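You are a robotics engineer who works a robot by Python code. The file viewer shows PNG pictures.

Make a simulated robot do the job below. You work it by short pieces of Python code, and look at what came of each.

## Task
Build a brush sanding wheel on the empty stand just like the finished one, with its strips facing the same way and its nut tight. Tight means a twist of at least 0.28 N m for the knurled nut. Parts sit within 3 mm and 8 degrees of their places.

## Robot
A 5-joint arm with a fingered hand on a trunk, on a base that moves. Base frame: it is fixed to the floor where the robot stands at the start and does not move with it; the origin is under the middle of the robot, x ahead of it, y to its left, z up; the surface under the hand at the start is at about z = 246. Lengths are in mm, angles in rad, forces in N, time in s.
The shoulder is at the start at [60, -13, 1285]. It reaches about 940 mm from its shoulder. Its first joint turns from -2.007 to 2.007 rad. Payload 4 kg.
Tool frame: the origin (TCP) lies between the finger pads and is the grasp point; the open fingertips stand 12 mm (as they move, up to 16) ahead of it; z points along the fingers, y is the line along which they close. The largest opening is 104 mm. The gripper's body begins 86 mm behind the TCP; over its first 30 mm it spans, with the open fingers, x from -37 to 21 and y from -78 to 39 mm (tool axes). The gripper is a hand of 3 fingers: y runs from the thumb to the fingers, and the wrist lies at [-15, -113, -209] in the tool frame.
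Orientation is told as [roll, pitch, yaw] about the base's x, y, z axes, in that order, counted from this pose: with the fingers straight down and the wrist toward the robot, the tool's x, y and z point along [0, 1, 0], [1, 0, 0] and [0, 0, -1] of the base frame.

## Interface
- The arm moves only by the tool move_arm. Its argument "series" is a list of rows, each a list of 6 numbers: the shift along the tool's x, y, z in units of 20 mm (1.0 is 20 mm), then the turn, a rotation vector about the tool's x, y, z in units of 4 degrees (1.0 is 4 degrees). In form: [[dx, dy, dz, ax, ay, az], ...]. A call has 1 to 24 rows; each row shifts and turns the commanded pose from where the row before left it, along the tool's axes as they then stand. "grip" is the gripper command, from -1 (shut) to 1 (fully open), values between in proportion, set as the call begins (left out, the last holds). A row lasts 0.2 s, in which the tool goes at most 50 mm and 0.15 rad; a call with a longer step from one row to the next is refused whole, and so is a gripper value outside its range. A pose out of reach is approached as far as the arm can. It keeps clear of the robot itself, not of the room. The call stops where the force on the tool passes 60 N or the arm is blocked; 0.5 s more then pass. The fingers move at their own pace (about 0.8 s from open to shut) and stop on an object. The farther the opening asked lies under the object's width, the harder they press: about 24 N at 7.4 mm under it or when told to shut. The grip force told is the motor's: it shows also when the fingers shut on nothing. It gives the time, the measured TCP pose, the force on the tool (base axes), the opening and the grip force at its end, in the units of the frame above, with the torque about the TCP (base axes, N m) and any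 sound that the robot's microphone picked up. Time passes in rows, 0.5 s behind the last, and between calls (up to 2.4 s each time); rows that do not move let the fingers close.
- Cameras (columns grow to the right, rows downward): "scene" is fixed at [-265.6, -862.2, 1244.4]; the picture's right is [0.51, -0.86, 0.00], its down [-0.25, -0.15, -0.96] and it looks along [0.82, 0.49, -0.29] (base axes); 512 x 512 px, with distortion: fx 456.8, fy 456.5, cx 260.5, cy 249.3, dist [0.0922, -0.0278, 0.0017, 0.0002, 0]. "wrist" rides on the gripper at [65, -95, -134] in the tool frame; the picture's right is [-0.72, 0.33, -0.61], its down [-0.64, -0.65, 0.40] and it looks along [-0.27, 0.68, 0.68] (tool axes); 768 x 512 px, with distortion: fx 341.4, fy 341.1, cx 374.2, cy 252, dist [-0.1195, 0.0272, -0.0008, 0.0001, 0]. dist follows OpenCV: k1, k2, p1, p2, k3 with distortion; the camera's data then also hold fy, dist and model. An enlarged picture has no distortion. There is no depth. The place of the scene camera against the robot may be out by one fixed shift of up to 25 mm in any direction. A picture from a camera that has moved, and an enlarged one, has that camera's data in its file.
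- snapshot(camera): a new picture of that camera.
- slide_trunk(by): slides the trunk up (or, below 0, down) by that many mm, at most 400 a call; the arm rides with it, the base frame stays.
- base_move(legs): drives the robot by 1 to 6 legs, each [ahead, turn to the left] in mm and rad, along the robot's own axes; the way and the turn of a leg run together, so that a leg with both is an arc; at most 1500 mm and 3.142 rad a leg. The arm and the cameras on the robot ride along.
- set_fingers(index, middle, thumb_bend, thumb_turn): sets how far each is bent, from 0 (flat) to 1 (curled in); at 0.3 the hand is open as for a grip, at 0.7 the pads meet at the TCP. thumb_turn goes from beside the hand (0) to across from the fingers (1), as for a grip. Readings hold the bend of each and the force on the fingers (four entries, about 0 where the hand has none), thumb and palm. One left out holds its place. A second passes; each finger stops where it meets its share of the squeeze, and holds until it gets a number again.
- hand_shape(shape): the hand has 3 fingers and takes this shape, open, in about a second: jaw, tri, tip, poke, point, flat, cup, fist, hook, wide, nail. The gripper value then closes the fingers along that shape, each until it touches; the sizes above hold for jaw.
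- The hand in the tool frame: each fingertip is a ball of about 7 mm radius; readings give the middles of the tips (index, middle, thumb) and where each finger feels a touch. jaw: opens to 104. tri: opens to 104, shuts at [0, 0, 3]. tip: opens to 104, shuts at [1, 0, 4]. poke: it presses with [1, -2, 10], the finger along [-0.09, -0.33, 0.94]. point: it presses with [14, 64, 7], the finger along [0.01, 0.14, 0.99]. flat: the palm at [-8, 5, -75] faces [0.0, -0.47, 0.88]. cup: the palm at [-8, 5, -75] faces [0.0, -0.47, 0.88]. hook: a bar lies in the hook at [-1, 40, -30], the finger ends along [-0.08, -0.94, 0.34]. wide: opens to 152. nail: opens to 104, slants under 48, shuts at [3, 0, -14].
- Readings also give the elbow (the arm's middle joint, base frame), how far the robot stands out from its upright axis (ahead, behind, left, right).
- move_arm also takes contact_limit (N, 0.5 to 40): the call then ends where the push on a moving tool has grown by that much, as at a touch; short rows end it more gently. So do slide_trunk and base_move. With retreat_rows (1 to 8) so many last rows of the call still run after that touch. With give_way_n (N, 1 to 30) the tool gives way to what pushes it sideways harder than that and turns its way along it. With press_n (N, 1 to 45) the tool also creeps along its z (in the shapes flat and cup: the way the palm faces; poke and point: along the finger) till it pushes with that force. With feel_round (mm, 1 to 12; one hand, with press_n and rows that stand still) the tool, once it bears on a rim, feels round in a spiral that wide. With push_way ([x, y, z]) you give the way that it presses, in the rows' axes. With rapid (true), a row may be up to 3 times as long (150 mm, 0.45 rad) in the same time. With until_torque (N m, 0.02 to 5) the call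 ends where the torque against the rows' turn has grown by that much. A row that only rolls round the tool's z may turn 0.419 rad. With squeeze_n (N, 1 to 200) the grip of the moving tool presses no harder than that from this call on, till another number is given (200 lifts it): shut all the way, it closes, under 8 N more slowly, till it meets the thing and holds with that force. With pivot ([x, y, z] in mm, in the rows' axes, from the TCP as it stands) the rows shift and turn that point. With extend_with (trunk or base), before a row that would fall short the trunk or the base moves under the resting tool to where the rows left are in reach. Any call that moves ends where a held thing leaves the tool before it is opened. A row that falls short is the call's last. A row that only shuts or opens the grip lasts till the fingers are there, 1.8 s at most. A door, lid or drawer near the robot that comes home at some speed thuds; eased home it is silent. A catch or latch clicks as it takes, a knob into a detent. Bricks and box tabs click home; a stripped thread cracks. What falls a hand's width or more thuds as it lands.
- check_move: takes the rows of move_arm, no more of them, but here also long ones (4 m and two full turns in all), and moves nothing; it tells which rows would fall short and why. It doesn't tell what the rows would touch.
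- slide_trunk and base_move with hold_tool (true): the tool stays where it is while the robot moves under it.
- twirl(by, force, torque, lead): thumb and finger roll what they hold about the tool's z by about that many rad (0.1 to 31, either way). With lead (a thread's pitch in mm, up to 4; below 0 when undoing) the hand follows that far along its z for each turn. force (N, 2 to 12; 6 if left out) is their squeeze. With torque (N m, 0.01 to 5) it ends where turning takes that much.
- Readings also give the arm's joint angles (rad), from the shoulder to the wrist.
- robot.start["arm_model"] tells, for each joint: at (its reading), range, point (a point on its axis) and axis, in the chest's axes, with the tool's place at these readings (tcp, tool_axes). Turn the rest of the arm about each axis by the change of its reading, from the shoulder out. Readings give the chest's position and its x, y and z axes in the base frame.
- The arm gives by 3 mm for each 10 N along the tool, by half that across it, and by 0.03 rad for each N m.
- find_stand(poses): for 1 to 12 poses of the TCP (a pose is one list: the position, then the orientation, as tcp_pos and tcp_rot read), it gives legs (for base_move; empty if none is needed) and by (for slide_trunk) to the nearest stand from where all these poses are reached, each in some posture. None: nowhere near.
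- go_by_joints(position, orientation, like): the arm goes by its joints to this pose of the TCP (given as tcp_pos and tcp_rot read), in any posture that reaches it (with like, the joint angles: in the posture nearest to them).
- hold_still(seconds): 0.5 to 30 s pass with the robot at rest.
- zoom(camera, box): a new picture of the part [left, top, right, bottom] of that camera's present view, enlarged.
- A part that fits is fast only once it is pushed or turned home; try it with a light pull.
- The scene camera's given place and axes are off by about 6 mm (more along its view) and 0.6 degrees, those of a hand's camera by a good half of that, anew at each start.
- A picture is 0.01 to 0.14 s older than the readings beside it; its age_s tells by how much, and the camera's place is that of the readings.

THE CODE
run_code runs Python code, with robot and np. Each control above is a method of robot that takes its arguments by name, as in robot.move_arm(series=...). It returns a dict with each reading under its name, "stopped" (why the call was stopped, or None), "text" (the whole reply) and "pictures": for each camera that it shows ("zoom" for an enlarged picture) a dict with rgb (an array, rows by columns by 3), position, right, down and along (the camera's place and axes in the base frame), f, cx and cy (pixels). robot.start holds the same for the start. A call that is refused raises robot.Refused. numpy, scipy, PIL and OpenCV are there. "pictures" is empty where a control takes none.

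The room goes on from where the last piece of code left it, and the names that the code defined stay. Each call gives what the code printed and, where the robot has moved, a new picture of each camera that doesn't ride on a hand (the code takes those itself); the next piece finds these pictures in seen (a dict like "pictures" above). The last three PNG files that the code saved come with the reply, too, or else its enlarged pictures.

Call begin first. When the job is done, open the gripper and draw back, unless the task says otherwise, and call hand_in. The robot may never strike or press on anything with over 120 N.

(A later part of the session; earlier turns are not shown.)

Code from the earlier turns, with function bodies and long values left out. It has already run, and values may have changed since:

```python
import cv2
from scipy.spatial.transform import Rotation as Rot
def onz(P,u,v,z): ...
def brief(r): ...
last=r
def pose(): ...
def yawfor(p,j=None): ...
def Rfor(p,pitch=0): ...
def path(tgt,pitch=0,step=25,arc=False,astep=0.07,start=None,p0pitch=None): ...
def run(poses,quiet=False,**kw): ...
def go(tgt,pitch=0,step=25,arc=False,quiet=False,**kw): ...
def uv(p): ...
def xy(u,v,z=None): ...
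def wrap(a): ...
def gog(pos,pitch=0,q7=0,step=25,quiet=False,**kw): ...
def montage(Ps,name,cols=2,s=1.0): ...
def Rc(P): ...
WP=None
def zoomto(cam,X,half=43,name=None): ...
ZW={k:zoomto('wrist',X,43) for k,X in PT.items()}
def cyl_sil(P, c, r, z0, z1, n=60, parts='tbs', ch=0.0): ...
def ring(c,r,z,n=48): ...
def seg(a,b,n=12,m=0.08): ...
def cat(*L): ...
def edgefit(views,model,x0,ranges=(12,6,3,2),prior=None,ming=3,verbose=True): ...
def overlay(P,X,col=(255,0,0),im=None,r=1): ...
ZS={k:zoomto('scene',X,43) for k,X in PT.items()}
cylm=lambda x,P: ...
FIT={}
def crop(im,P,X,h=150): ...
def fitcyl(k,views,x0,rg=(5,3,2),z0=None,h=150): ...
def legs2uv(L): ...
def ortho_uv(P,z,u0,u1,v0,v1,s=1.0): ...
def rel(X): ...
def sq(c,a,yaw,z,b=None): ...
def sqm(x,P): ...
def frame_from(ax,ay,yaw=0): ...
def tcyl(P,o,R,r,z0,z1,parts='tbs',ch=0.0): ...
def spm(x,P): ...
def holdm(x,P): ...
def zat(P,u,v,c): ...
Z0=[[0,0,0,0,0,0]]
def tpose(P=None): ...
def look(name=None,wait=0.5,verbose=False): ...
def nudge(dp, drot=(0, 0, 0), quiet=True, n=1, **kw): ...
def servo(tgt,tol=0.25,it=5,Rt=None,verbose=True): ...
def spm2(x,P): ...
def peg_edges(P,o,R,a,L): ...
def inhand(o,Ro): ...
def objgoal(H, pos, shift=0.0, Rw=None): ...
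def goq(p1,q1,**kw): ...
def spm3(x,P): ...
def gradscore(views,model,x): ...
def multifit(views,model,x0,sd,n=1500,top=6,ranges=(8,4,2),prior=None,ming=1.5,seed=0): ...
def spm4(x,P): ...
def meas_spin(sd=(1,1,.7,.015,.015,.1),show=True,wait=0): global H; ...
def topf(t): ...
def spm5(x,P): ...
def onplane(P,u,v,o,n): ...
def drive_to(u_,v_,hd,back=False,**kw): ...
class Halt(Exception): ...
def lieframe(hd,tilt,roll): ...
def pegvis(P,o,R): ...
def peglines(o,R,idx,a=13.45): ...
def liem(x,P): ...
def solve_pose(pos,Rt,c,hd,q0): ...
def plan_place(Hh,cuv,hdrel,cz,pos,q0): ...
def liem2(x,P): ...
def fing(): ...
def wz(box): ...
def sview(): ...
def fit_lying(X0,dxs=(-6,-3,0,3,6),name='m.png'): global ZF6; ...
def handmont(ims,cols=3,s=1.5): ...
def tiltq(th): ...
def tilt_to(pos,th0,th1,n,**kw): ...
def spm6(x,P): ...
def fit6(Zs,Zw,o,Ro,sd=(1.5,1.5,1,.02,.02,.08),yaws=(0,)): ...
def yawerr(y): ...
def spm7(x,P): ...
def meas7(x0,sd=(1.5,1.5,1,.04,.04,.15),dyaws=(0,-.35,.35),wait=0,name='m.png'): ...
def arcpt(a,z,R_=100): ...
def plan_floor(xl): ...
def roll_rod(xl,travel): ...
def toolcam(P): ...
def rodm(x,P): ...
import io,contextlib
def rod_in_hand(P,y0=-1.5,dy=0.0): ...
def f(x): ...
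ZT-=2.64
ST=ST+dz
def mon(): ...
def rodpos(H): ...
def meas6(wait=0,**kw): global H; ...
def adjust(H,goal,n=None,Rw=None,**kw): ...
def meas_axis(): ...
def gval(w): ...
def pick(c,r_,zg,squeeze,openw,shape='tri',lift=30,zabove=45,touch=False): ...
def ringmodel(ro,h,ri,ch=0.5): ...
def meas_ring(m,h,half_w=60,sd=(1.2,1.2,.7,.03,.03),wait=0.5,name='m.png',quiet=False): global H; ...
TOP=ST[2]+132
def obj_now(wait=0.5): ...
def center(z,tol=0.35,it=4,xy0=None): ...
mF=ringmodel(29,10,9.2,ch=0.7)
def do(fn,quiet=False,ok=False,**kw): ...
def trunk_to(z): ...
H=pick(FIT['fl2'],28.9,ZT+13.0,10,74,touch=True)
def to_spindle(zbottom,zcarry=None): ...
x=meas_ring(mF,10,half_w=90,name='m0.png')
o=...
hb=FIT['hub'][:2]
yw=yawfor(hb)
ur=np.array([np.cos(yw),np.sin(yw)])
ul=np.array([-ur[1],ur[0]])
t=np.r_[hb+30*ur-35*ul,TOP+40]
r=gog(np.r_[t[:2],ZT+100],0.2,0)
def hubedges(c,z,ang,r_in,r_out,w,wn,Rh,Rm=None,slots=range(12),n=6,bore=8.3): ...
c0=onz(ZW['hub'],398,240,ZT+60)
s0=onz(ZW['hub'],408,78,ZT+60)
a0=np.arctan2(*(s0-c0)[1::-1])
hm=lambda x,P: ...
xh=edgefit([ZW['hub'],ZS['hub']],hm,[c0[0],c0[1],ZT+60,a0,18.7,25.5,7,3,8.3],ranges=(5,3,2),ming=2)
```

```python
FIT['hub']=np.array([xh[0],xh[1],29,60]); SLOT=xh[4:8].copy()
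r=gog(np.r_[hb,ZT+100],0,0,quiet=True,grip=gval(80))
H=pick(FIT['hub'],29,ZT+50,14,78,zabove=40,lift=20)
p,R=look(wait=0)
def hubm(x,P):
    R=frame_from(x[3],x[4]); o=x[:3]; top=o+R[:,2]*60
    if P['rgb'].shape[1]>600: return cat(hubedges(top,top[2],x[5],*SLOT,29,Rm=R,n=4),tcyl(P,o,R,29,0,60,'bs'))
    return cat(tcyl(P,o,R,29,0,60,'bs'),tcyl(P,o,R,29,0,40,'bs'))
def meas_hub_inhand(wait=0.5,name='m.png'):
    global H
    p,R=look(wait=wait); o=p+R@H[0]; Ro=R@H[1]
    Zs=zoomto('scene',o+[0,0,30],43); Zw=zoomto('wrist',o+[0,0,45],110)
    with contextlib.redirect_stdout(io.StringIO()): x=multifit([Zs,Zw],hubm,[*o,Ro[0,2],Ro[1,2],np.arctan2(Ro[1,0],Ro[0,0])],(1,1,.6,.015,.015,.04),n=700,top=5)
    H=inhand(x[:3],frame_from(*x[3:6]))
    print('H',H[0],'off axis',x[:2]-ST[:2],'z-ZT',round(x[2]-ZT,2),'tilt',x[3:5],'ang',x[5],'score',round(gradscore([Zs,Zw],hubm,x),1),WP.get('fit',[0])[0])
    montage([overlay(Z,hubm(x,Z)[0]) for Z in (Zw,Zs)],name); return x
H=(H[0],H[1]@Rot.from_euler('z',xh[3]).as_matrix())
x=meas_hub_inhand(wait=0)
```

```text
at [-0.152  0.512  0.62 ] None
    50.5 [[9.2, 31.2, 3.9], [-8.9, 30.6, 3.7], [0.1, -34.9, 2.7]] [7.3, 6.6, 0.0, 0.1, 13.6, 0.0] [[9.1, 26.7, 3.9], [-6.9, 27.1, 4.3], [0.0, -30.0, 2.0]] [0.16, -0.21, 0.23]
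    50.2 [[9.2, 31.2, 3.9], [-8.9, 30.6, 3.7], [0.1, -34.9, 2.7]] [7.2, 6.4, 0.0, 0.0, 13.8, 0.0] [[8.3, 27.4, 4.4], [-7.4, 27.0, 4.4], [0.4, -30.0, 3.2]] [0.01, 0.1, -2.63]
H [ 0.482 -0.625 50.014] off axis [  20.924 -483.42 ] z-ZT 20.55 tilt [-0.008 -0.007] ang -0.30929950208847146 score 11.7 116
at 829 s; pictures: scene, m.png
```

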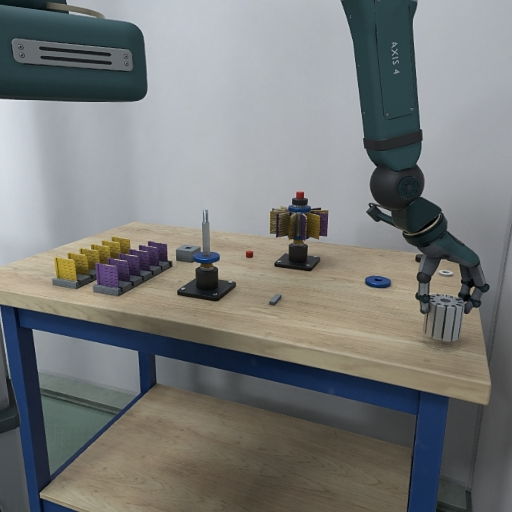

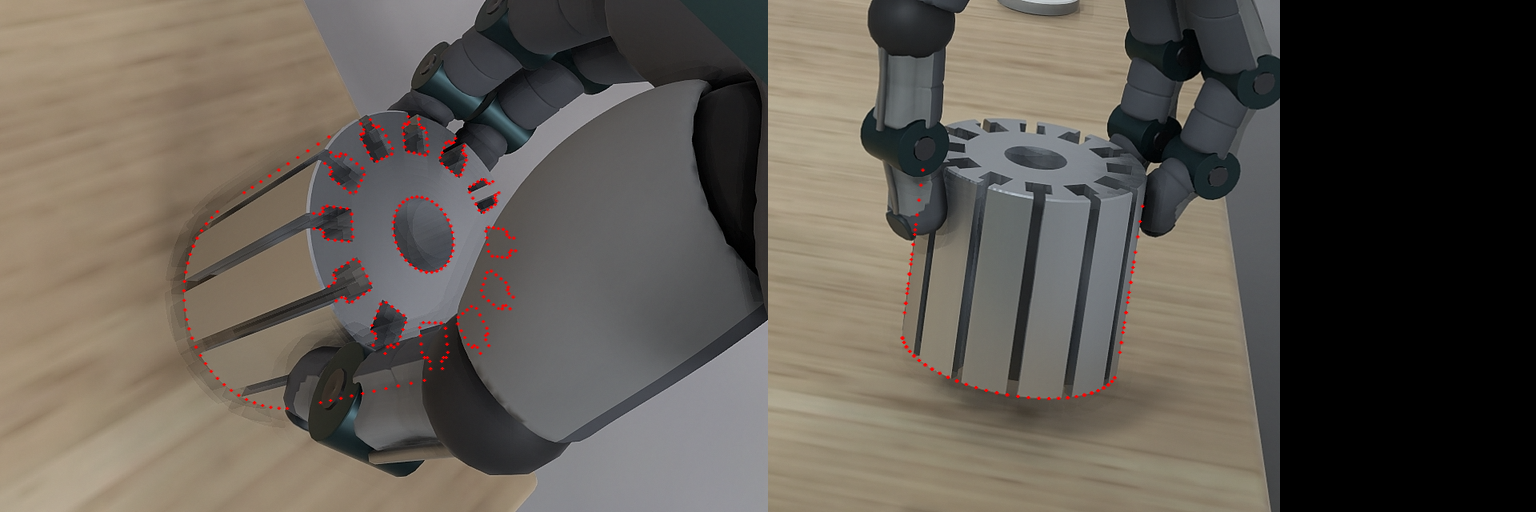

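```python
go(xy(450,-620,ZT+90),quiet=True,step=18)
trunk_to(1465)
go(xy(450,-480,TOP+70),quiet=True,step=18)
p1,R1,yw,q1,e=objgoal(H,np.r_[ST[:2],TOP+20]); print(q1,e); goq(p1,q1,step=15,quiet=True)
p1,R1,yw,q1,e=objgoal(H,np.r_[ST[:2],TOP+5]); goq(p1,q1,step=8); fing()
x=meas_hub_inhand()
```

```text
[-0.599  0.833  0.     2.474  0.    -0.816 -0.019] 1.3613646603814403e-11
t 839.2 stop None pos [492.2, -274.5, 1086.9] rot [-0.012, -0.001, 0.165] F [-0.1, -0.6, -3.8] M [0.0, -0.01, -0.05] w 48.8 gf 13.6 q [-0.599, 0.887, 0.0, 2.449, 0.0, -0.841, -0.021] base [73.7, -319.3, -0.448]
    48.8 [[9.2, 31.2, 3.9], [-8.9, 30.6, 3.7], [-0.1, -34.6, 2.6]] [7.5, 6.4, 0.0, 0.1, 14.1, 0.0] [[8.4, 25.6, 3.9], [-6.9, 26.4, 3.4], [1.0, -29.9, 3.1]] None
H [ 0.485 -1.106 50.219] off axis [-1.631 -0.419] z-ZT 186.98 tilt [0.001 0.012] ang 0.7042086824386317 score 13.8 498
at 840 s; pictures: scene, m.png
```

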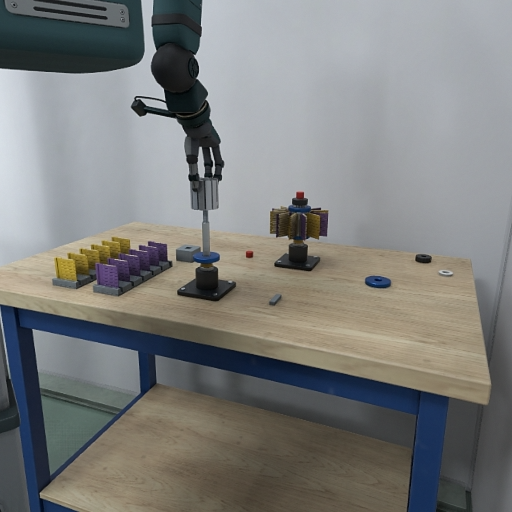

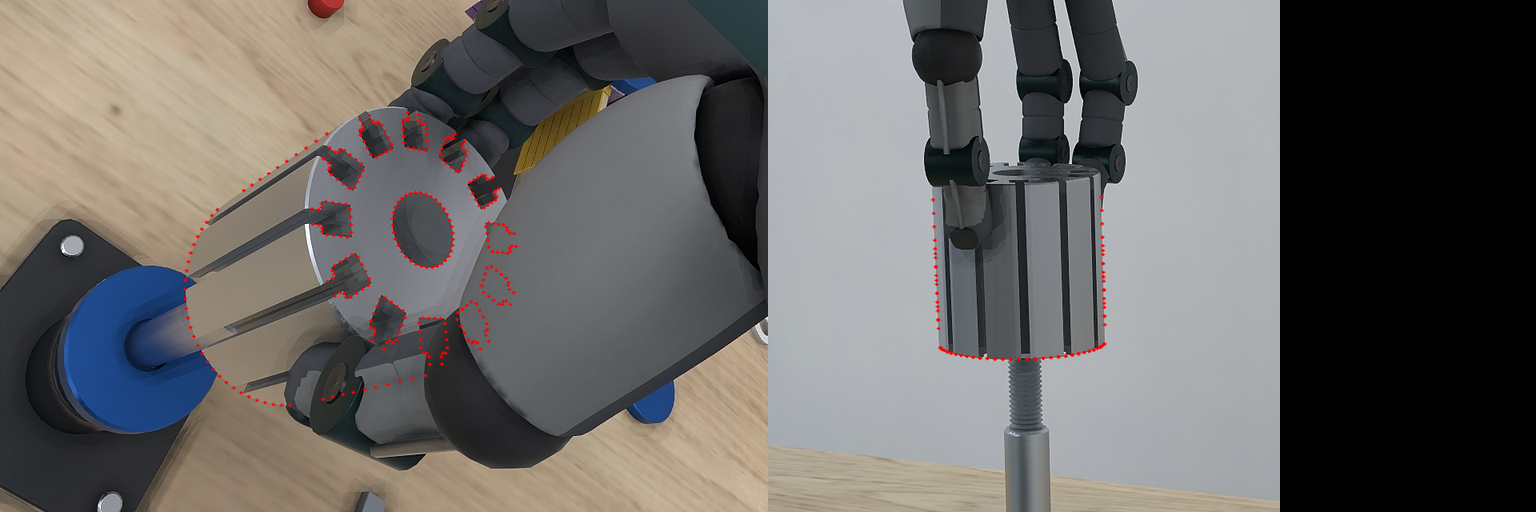

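```python
center(TOP+3,tol=0.6)
center(ST[2]+108,tol=0.3)
x=meas_hub_inhand(wait=0)
center(ST[2]+107,tol=0.3)
r=nudge([0,0,-10],n=10,quiet=False,contact_limit=3,ok=True); fing()
o=obj_now(); print(o-ST)
if not r['stopped']:
    r=nudge([-(o-ST)[0]*0.5,-(o-ST)[1]*0.5,-(o-ST)[2]+36],n=18,quiet=False,contact_limit=4,ok=True); fing()
    o=obj_now(); print(o-ST)
    if not r['stopped']:
        r=nudge([0,0,-8],n=8,quiet=False,contact_limit=3,ok=True); o=obj_now(); print(o-ST,last.get('mean force'))
zoomto('scene',ST+[0,0,75],43,'z1.png');
```

```text
centered [0.056 0.06  0.201] it 1
centered [ 0.389 -0.172  0.399] it 4
H [ 0.198 -1.115 50.286] off axis [ 0.424 -0.475] z-ZT 158.44 tilt [-0.007  0.008] ang 0.6893522807797494 score 13.6 519
centered [-0.139 -0.347 -0.2  ] it 4
t 854.4 stop None pos [494.7, -273.8, 1048.6] rot [0.005, -0.001, 0.138] F [-0.1, 0.1, -2.0] M [-0.02, -0.05, -0.01] w 49.1 gf 13.4 q [-0.595, 1.028, 0.0, 2.368, 0.0, -0.902, 0.009] base [73.7, -319.3, -0.448]
    49.1 [[8.9, 31.3, 4.3], [-8.9, 30.6, 3.7], [-0.5, -35.4, 2.7]] [7.1, 6.7, 0.1, 0.1, 13.7, 0.0] [[7.6, 25.0, 3.5], [-6.8, 26.7, 5.2], [0.7, -29.9, 2.7]] None
[-0.086  0.353 97.017]
t 858.9 stop None pos [494.0, -272.5, 986.3] rot [0.005, -0.001, 0.138] F [0.1, -1.1, -1.7] M [0.02, 0.01, 0.02] w 49.1 gf 14.0 q [-0.595, 1.232, 0.0, 2.229, 0.0, -0.967, 0.009] base [73.7, -319.3, -0.448]
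    49.1 [[8.9, 31.3, 4.3], [-8.9, 30.6, 3.7], [-0.5, -35.4, 2.7]] [7.0, 6.6, 0.0, 0.0, 14.0, 0.0] [[8.2, 26.4, 3.8], [-6.9, 25.8, 3.6], [-0.3, -29.4, 3.1]] None
[-0.015  0.314 35.16 ]
EXTRA move_arm {'stopped in row 6': "the force on the tool changed by as much as was asked; the commanded pose now lies on the row's line, as far along as the tool got"}
t 861.1 stop stopped in row 6: the force on the tool changed by as much as was asked; the commanded pose now lies on the row's line, as far along as the tool got pos [494.4, -273.7, 983.4] rot [0.005, -0.001, 0.138] F [0.1, 0.1, -2.2] M [-0.01, -0.02, -0.01] w 49.1 gf 13.6 q [-0.595, 1.241, 0.0, 2.222, 0.0, -0.969, 0.009] base [73.7, -319.3, -0.448]
[ 0.031  0.311 32.265] [-0.02, -0.41, -1.0]
at 862 s; pictures: scene, m.png, z1.png
```

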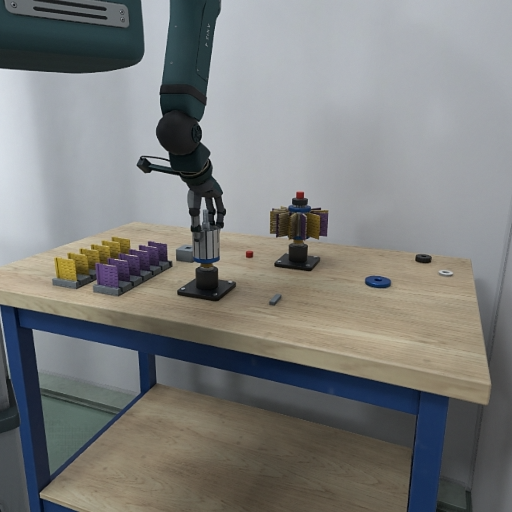

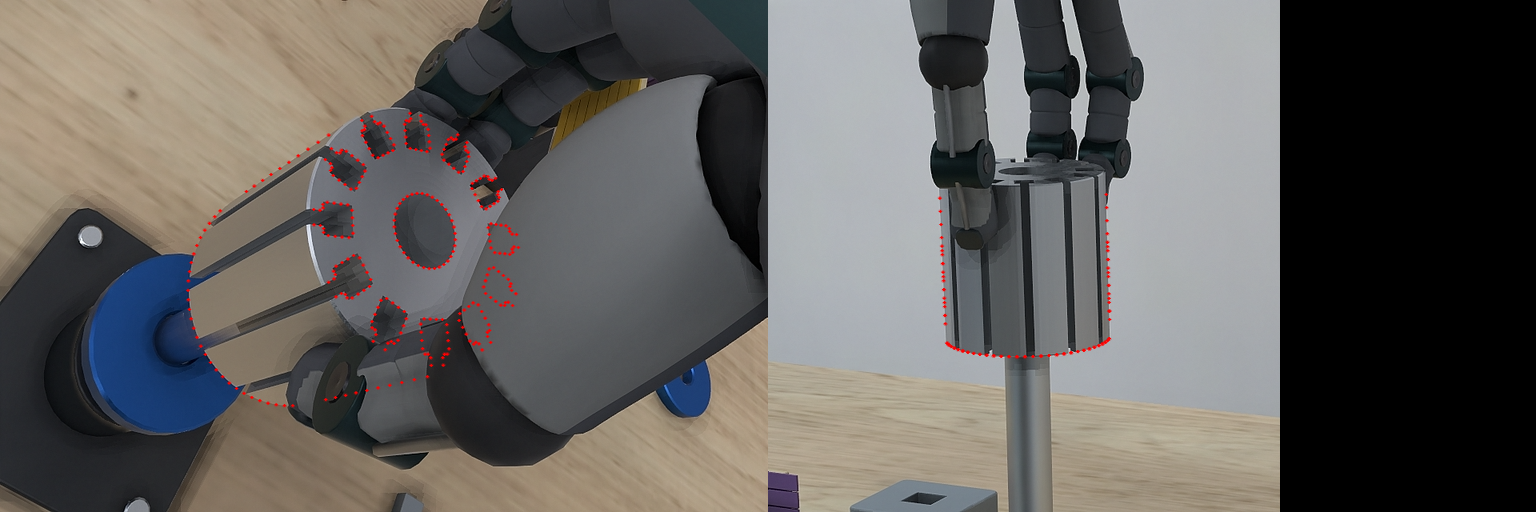

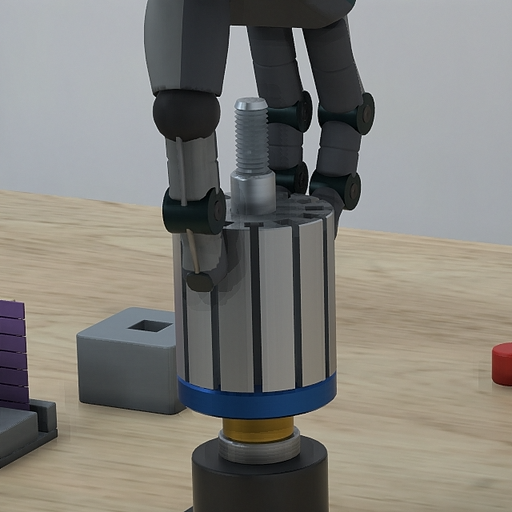

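```python
do('move_arm',series=Z0*4,grip=gval(78),squeeze_n=200)
go(np.r_[pose()[0][:2],TOP+35],quiet=True,step=15,contact_limit=5)
r=gog(xy(445,-420,TOP+25),0.1,0,quiet=True)
p,R=look('w.png')
def meas_hub(a0,z0=None,name='m.png',slots=range(12),verbose=True,sd=0.15):
    z0=ZH if z0 is None else z0
    Zw=zoomto('wrist',np.r_[ST[:2],z0],70); Zs=zoomto('scene',np.r_[ST[:2],z0-10],43)
    m=lambda x,P:hubedges(x[:2],x[2],x[3],*SLOT,29,slots=slots,bore=0,n=4)
    As=a0+np.arange(-0.262,0.262,0.015); sc=[max(gradscore([Zw],m,[ST[0]+dx,ST[1]+dy,z0,a]) for dx,dy in((0,0),(.4,0),(-.4,0),(0,.4),(0,-.4))) for a in As]
    x=edgefit([Zw,Zs],m,[*ST[:2],z0,As[int(np.argmax(sc))]],ranges=(6,3,2),ming=2,verbose=False)
    if verbose: print('hub off',x[:2]-ST[:2],'top',round(x[2]-ZT,2),'ang',round(x[3],3),'score',round(gradscore([Zw],m,x),1))
    if name: montage([overlay(Z,m(x,Z)[0],r=0.8) for Z in (Zw,Zs)],name)
    return x
xh=meas_hub(0.69,ZT+141.5); ZH=xh[2]
Za=zoomto('scene',ST+[0,0,65],43); FC=np.array([771.2,-358.2]); Zb=zoomto('scene',np.r_[FC,ST[2]+65],43)
def front_edges(Z,c,items):
    out=[]
    for r_,z in items:
        x=edgefit([Z],lambda x,P:tuple(a[8:22] for a in cyl_sil(P,c,r_,x[0],x[0],parts='b')),[ZT+z],ranges=(5,3),verbose=False); out.append(round(x[0]-ZT,1))
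    return out
it=[(25,50),(14.75,50.3),(14.5,56.5),(12.8,57.5),(29,71.5),(29,81.3)]
print(front_edges(Za,ST[:2],it),front_edges(Zb,FC,it))
montage([Za,Zb],'m2.png')
```

```text
t 863.2 stop None pos [494.5, -273.6, 983.3] rot [0.005, -0.001, 0.138] F [-0.5, -0.1, -0.6] M [-0.01, 0.0, 0.03] w 81.5 gf 0.1 q [-0.595, 1.241, 0.0, 2.222, 0.0, -0.969, 0.009] base [73.7, -319.3, -0.448]
hub off [0.013 0.079] top 142.16 ang 0.672 score 7.9
[np.float64(49.9), np.float64(50.7), np.float64(58.0), np.float64(57.4), np.float64(72.4), np.float64(82.6)] [np.float64(49.8), np.float64(50.8), np.float64(58.1), np.float64(57.6), np.float64(72.4), np.float64(82.4)]
at 869 s; pictures: scene, w.png, m.png, m2.png
```

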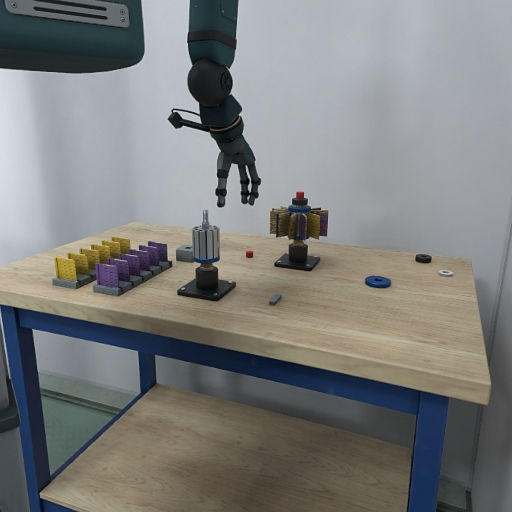

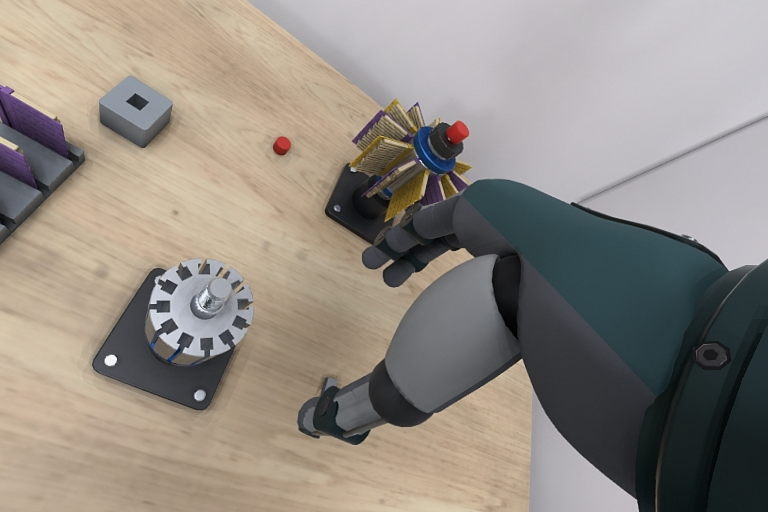

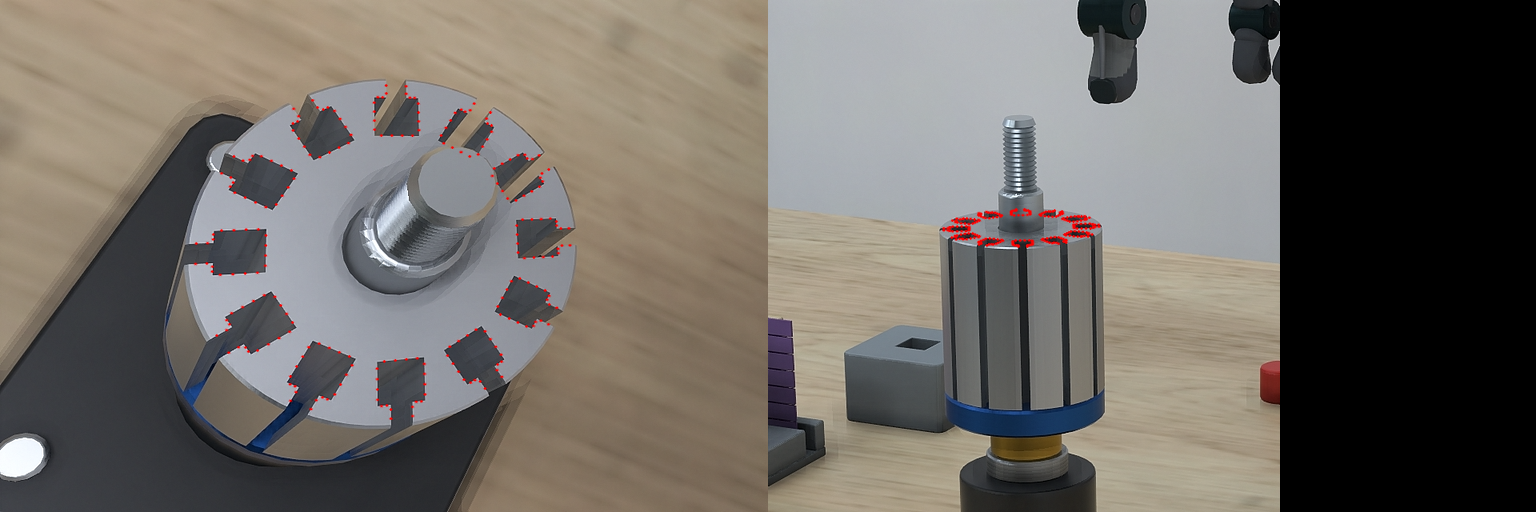

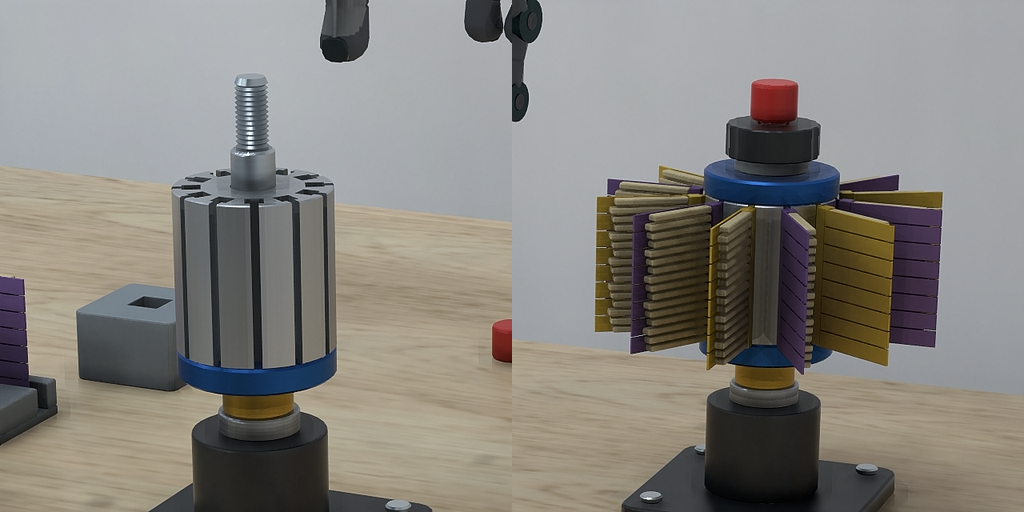

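```python
run(path(xy(640,-720,TOP+60),0,arc=True),quiet=True)
do('hand_shape',shape='point'); print(last['fingertips'])
trunk_to(1330); go(xy(690,-745,ZT+190),quiet=True); trunk_to(1230)
p,R=look('w.png')
for k in ('washer','nut'): ZW[k]=zoomto('wrist',np.r_[FIT[k][:2],ZT+6],43); ZS[k]=zoomto('scene',np.r_[FIT[k][:2],ZT+6],43)
ims=[]
fitcyl('washer',[ZW['washer'],ZS['washer']],[894,-700.3,15.8,4.8],rg=(8,5,3,2),h=150)
fitcyl('nut',[ZW['nut'],ZS['nut']],FIT['nut'],rg=(8,5,3,2),h=150)
ims.append(cv2.resize(zoomto('scene',p+[0,0,45],50)['rgb'],(300,300)))
montage(ims,'m.png',5)
```

```text
t 873.5 stop None pos [751.9, -603.2, 1095.3] rot [0.002, 0.0, -0.421] F [0.2, 0.0, -0.2] M [0.0, -0.01, 0.01] w 0.0 gf 0.0 q [-0.031, 1.148, 0.0, 1.372, 0.0, -0.023, 0.002] base [73.7, -319.3, -0.448]
[[13.5, 67.4, -2.2], [-10.4, -7.7, -52.1], [19.1, 34.7, -28.0]]
fit [ 892.489 -699.832   15.389    6.32 ] n 90 med px 0.24
fit [ 973.09  -630.147   19.709   13.378] n 149 med px 0.41
at 879 s; pictures: scene, w.png, m.png
```

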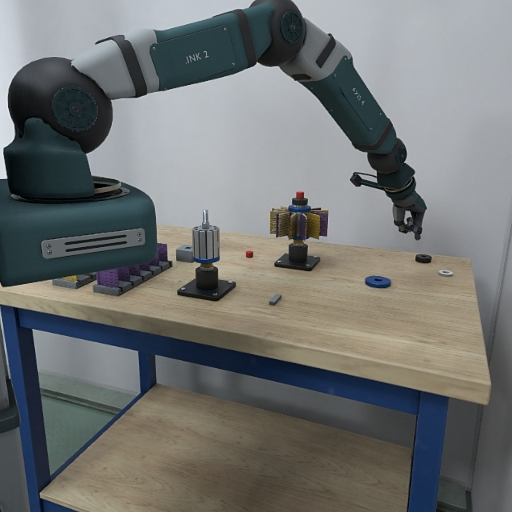

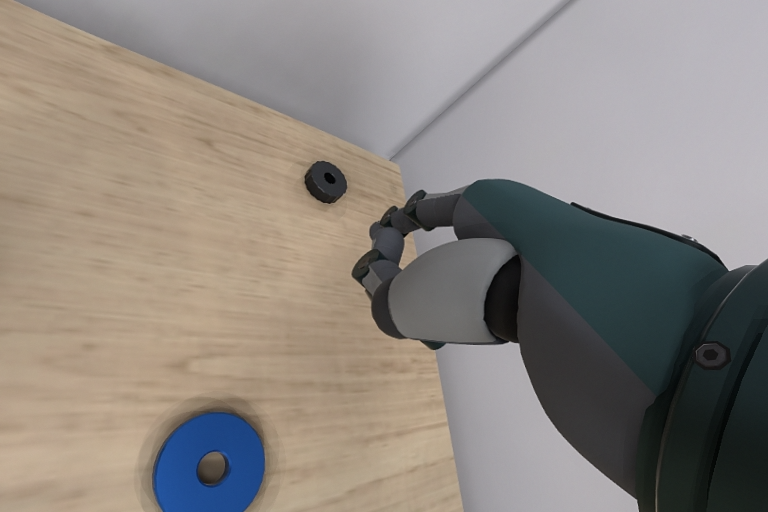

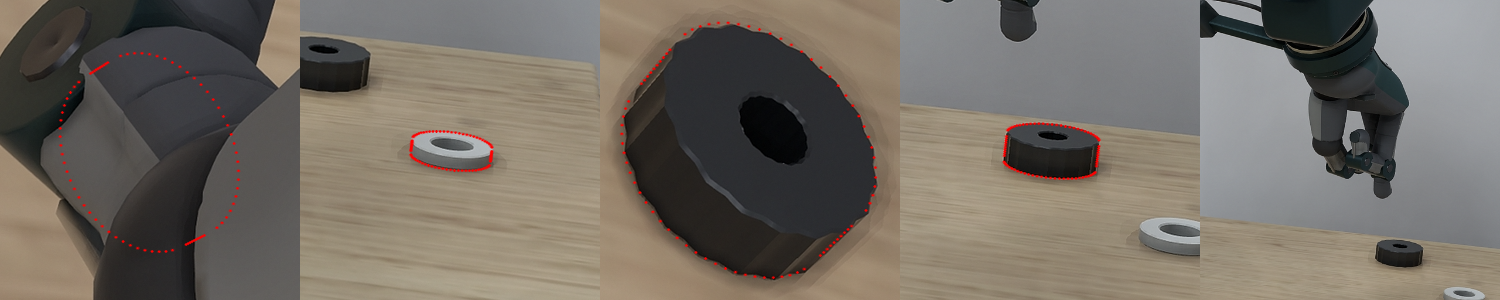

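```python
p,R=look('w.png',verbose=True)
print(FIT)
```

```text
true [ 805.97  -618.09   938.258] [-0.003 -0.003 -0.404] read [805.8, -618.0, 939.0] [-0.002, -0.001, -0.404] n 157
{'spacer': array([ 620.378, -558.017,   12.679,   13.839]), 'fl1': array([ 737.984, -581.051,   28.823,    9.436]), 'fl2': array([ 780.909, -687.635,   28.679,    9.346]), 'washer': array([ 892.489, -699.832,   15.389,    6.32 ]), 'hub': array([ 513.9  , -758.653,   29.   ,   60.   ]), 'nut': array([ 973.09 , -630.147,   19.709,   13.378]), 'cap': array([ 750.112, -221.372,    9.772,   15.102]), 'hole': array([ 492.487, -273.732,  902.844,   14.585,    0.169]), 'spin': array([644.461, -95.275,   0.003,   0.   ,   7.95 , 133.997]), 'holder': array([644.84 , -95.095, 884.241,  49.508,   0.176])}
at 880 s; pictures: scene, w.png
```

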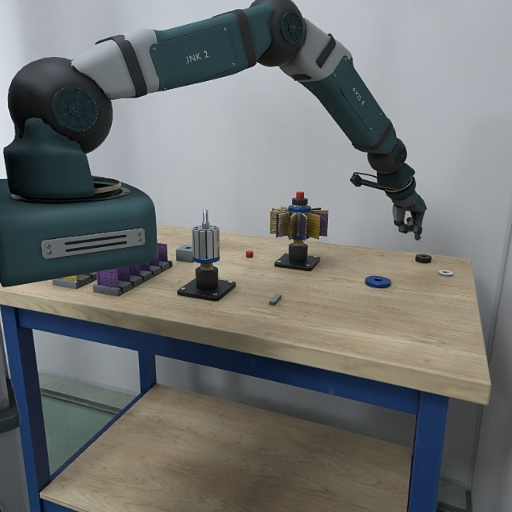

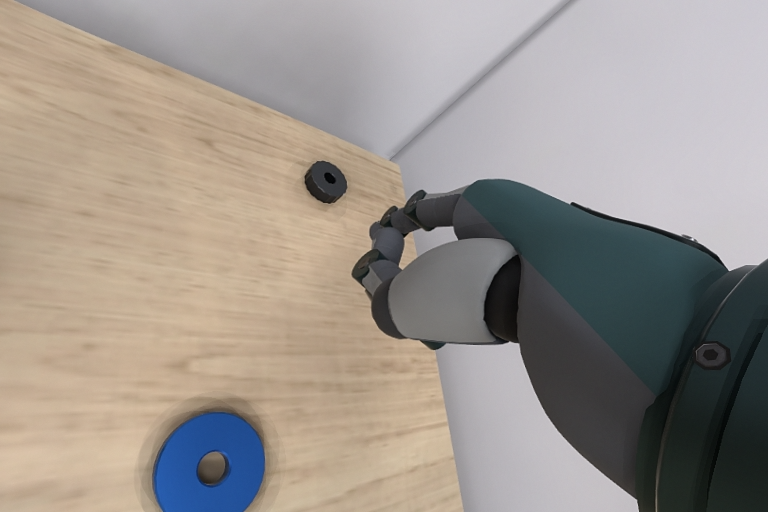

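```python
ims=[]
Zw=zoomto('wrist',np.r_[FIT['nut'][:2],ZT+7],45); Zs=zoomto('scene',np.r_[FIT['nut'][:2],ZT+7],43)
fitcyl('nut',[Zw,Zs],FIT['nut'],h=200)
montage(ims,'m.png')
def tcp_for_tip(T,pitch,tip=None):
    tip=np.array(last['fingertips'][0] if tip is None else tip); p=np.array(T,float)
    for i in range(8): p=np.array(T)-Rfor(p,pitch)@tip
    return p
trunk_to(1160); brief(last)
Tn=np.r_[FIT['nut'][:2],ZT+45]
pt=tcp_for_tip(Tn,-0.2); print(pt, pose()[0])
```

```text
fit [ 973.151 -630.183   19.69    13.402] n 150 med px 0.42
t 881.4 stop None pos [805.2, -617.7, 869.8] rot [-0.002, -0.001, -0.404] F [-0.4, 1.2, 0.1] M [0.0, -0.01, 0.0] w 0.0 gf 0.0 q [-0.044, 1.108, 0.0, 1.159, 0.0, 0.225, -0.003] base [73.7, -319.3, -0.448]
[ 910.696 -621.347  882.606] [ 805.2 -617.7  869.8]
at 881 s; pictures: scene, m.png
```

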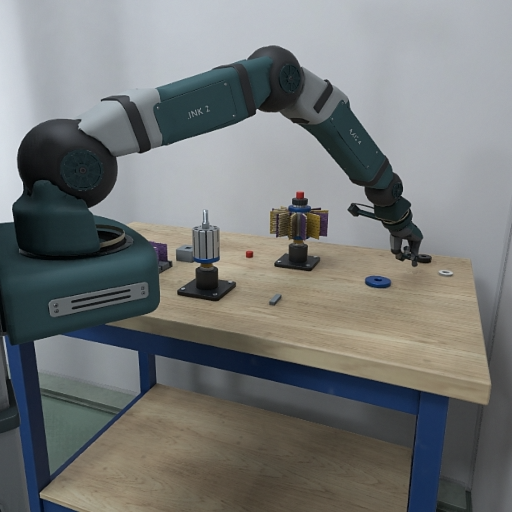

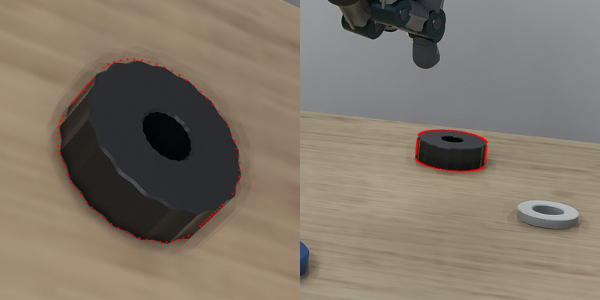

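```python
p=pose()[0]
go(p+[0,0,40],quiet=True)
go(pt+[0,0,0],pitch=-0.2,step=15)
p,R=look('w.png',verbose=True); fing()
T=p+R@np.array(last['fingertips'][0]); print('tip',T, T[2]-ZT)
Zw=zoomto('wrist',np.r_[FIT['nut'][:2],ZT+20],80); Zs=zoomto('scene',np.r_[FIT['nut'][:2],ZT+20],43)
def ball(P,c,r):
    d=c-P['position']; d/=np.linalg.norm(d); a=np.cross(d,[0,0,1]); a/=np.linalg.norm(a); b=np.cross(d,a)
    t=np.linspace(0,2*np.pi,30); return c+r*(np.cos(t)[:,None]*a+np.sin(t)[:,None]*b)
montage([overlay(Z,ball(Z,T,7)) for Z in (Zw,Zs)],'m.png')
```

```text
t 884.3 stop None pos [908.8, -623.7, 884.0] rot [-0.001, -0.197, -0.363] F [-0.2, 0.0, 1.0] M [-0.01, 0.0, 0.01] w 0.0 gf 0.2 q [-0.086, 1.391, 0.0, 0.62, 0.0, 0.288, -0.002] base [73.7, -319.3, -0.448]
true [ 910.782 -623.658  882.818] [-0.002 -0.198 -0.362] read [909.1, -623.4, 883.7] [-0.001, -0.198, -0.363] n 72
    0.0 [[13.8, 62.8, 0.0], [-10.1, -6.6, -56.9], [18.4, 30.8, -27.7]] [0.0, 0.0, 0.0, 0.1, 0.1, 0.1] None [-0.32, -0.04, -0.12]
tip [ 973.252 -632.565  895.163] 45.080050473769916
at 885 s; pictures: scene, w.png, m.png
```

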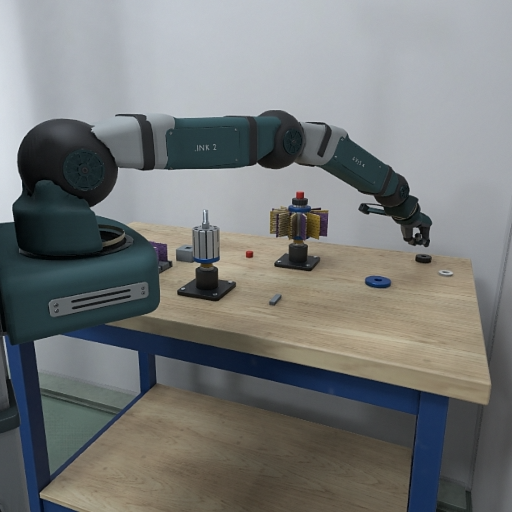

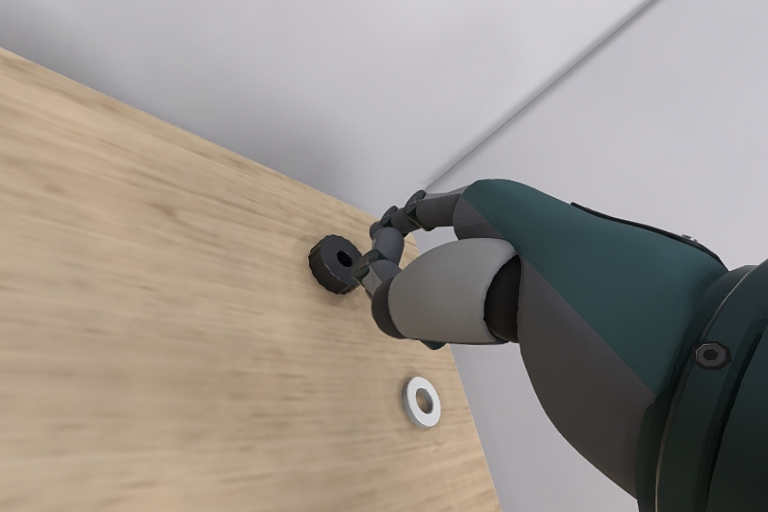

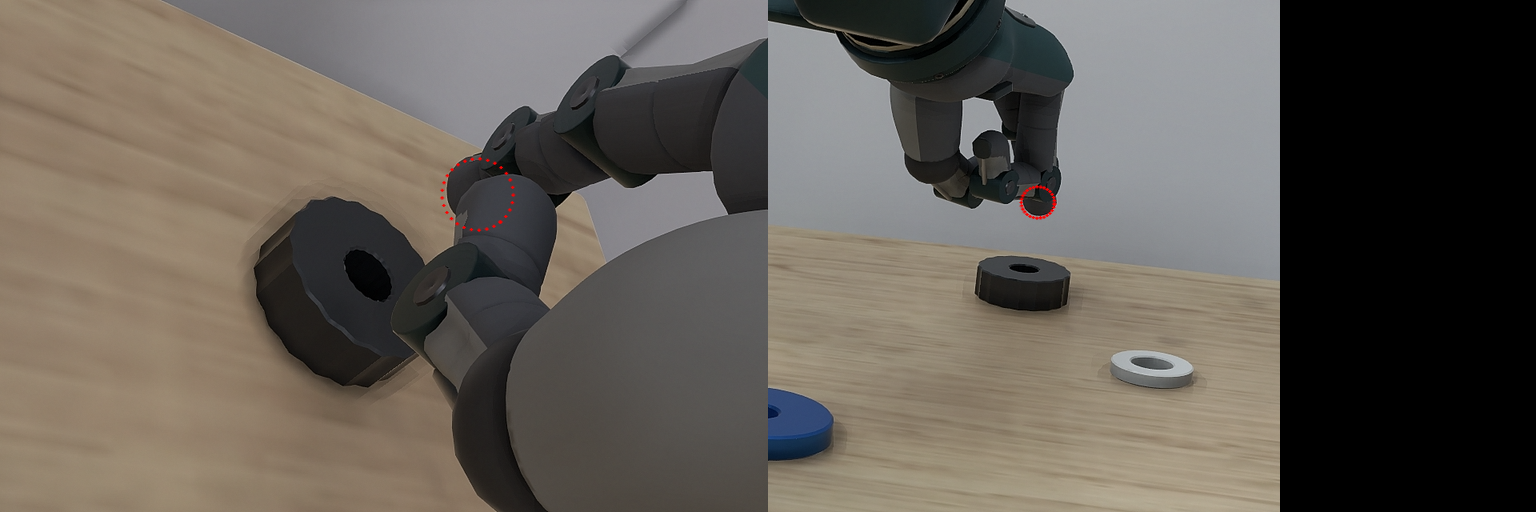

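```python
ims=[]
Zw=zoomto('wrist',np.r_[FIT['washer'][:2],ZT+3],45); Zs=zoomto('scene',np.r_[FIT['washer'][:2],ZT+3],43)
fitcyl('washer',[Zw,Zs],[894,-700.3,15.5,5],h=200)
def tipnow(wait=0.5):
    p,R=look(wait=wait); return p+R@np.array(last['fingertips'][0])
def tipto(Tg,n=3,**kw):
    T=tipnow(0); e=np.array(Tg)-T
    return nudge(e,[0,0,wrap(yawfor(pose()[0]+e)-yawfor(pose()[0]))],n=n,**kw)
tipto(np.r_[FIT['nut'][:2],ZT+26],n=4); T=tipnow(); print(T-np.r_[FIT['nut'][:2],ZT])
tipto(np.r_[FIT['nut'][:2],ZT+23],n=2); T=tipnow(); print(T-np.r_[FIT['nut'][:2],ZT])
r=nudge([0,0,-8],n=12,contact_limit=2.5,ok=True); brief(r)
T=tipnow(); print(T-np.r_[FIT['nut'][:2],ZT]); fing()
Zw=zoomto('wrist',np.r_[FIT['nut'][:2],ZT+20],80); Zs=zoomto('scene',np.r_[FIT['nut'][:2],ZT+20],43)
montage([overlay(Z,ball(Z,T,7)) for Z in (Zw,Zs)]+ims,'m.png')
```

```text
fit [ 893.68  -699.805   15.835    5.651] n 148 med px 0.26
[ 0.324  0.015 25.687]
[-0.078 -0.183 23.311]
EXTRA move_arm {'stopped in row 12': "the force on the tool changed by as much as was asked; the commanded pose now lies on the row's line, as far along as the tool got"}
t 890.7 stop stopped in row 12: the force on the tool changed by as much as was asked; the commanded pose now lies on the row's line, as far along as the tool got pos [911.7, -621.1, 855.8] rot [0.001, -0.205, -0.361] F [-0.4, 0.7, 1.5] M [-0.02, -0.08, 0.01] w 0.0 gf 0.1 q [-0.089, 1.463, 0.0, 0.562, 0.0, 0.267, 0.002] base [73.7, -319.3, -0.448]
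[-0.09   0.17  16.924]
    96.2 [[13.3, 61.6, -0.1], [-10.1, -6.6, -56.9], [18.4, 30.8, -27.7]] [0.6, 0.1, 0.0, 0.0, 0.0, 0.0] [[18.4, 68.5, 5.4], None, None] [0.0, 0.36, 0.66]
at 891 s; pictures: scene, m.png
```

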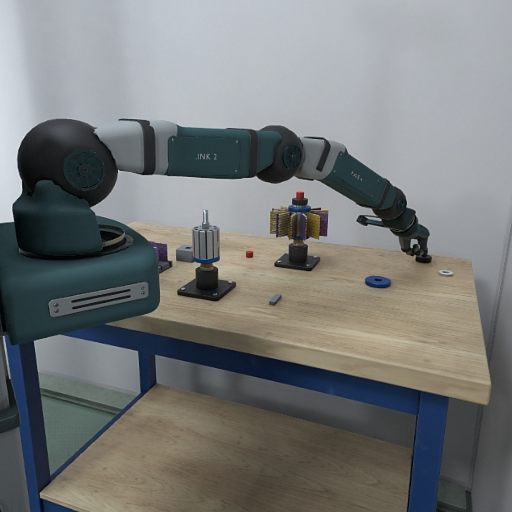

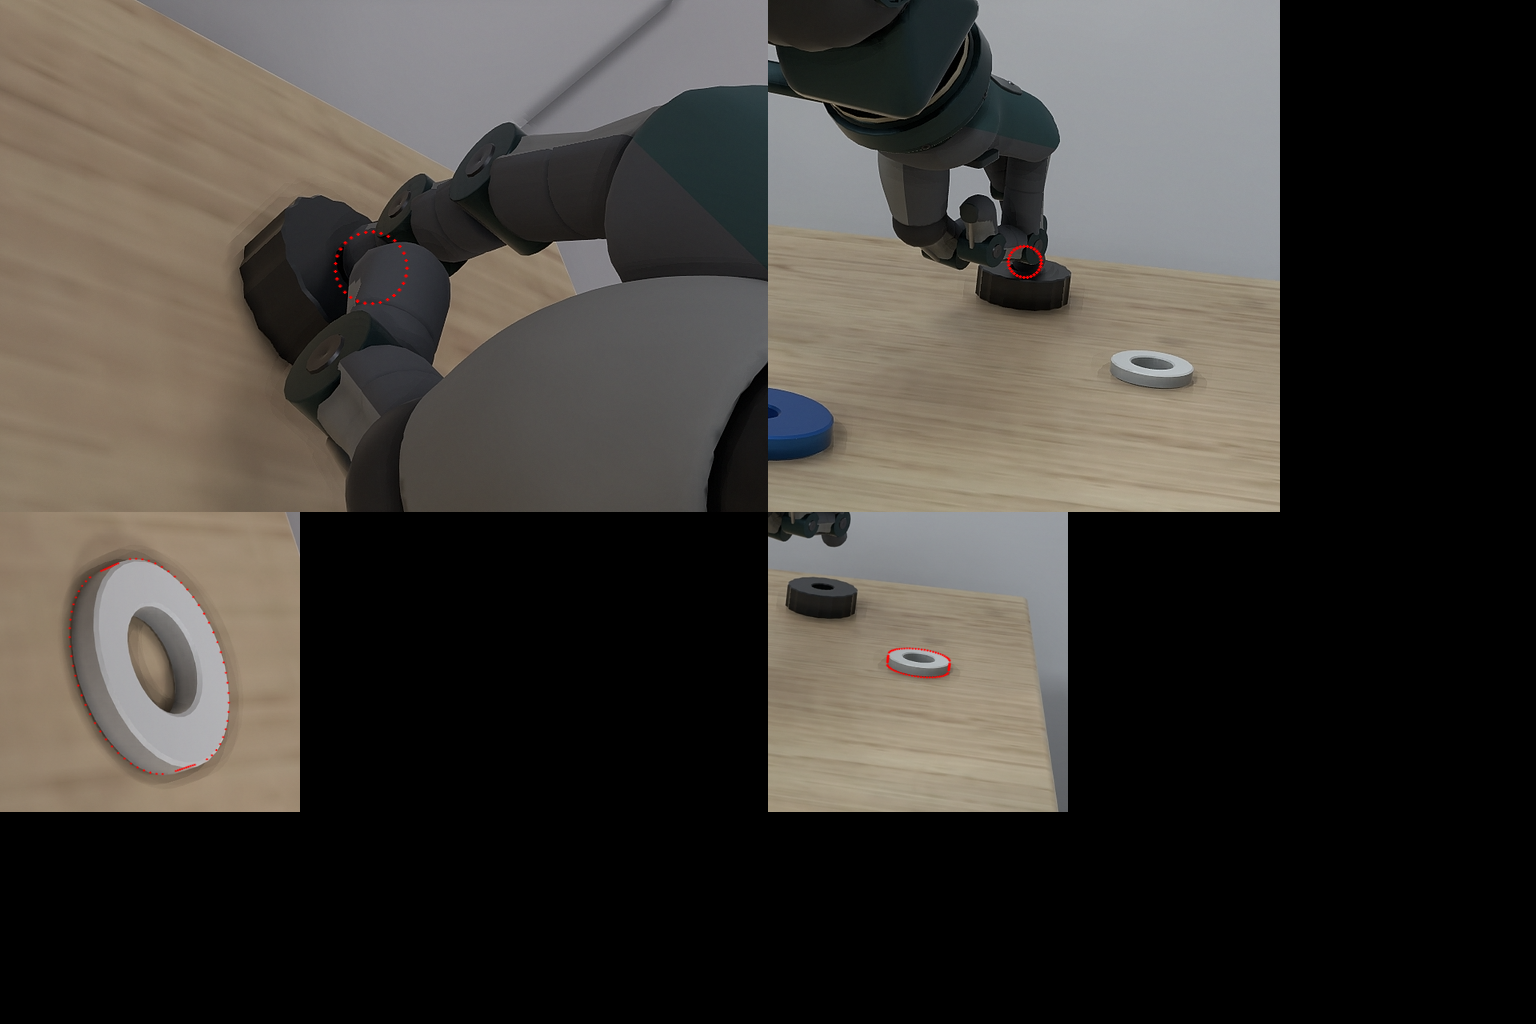

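```python
def dragstep(Tg,pitch,n=6,**kw):
    # move the true tip to Tg with the given pitch (relative to the commanded pose)
    p,R=tpose(); tip=np.array(last['fingertips'][0]); tip=TIP0
    pg=tcp_for_tip(Tg,pitch,tip); Rg=Rfor(pg,pitch)
    er=Rot.from_matrix(Rg@R.T).as_rotvec(); er[2]=wrap(yawfor(pg)-yawfor(p))
    r=nudge(pg-p,er,n=n,**kw)
    T=tipnow(); print('tip uv',uv(T).round(1),'z',round(T[2]-ZT,1),'err',(T-Tg).round(1),'F',last['finger forces'][0],last['mean force'],'n',WP.get('fit',[0])[0])
    return T
TIP0=np.array([13.3,61.6,-0.1])
T=dragstep(np.r_[FIT['nut'][:2],ZT+16.0],-0.2,n=2)
T=dragstep(np.r_[xy(830,-779)[:2],ZT+16.0],-0.18,n=8)
T=dragstep(np.r_[xy(800,-780)[:2],ZT+16.0],-0.14,n=8)
Zw=zoomto('wrist',T,80); Zs=zoomto('scene',T,43)
montage([overlay(Z,ball(Z,T,7)) for Z in (Zw,Zs)],'m.png')
```

```text
tip uv [ 854.3 -784.7] z 17.1 err [0.9 0.3 1.1] F 2.7 [-0.04, 0.23, 2.78] n 72
tip uv [ 831.2 -778.6] z 15.6 err [ 1.1  0.6 -0.4] F 2.6 [0.31, -0.65, 1.02] n 90
tip uv [ 801.7 -780.5] z 17.7 err [ 1.8 -0.2  1.7] F 1.2 [-0.34, -0.1, 0.13] n 100
at 898 s; pictures: scene, m.png
```

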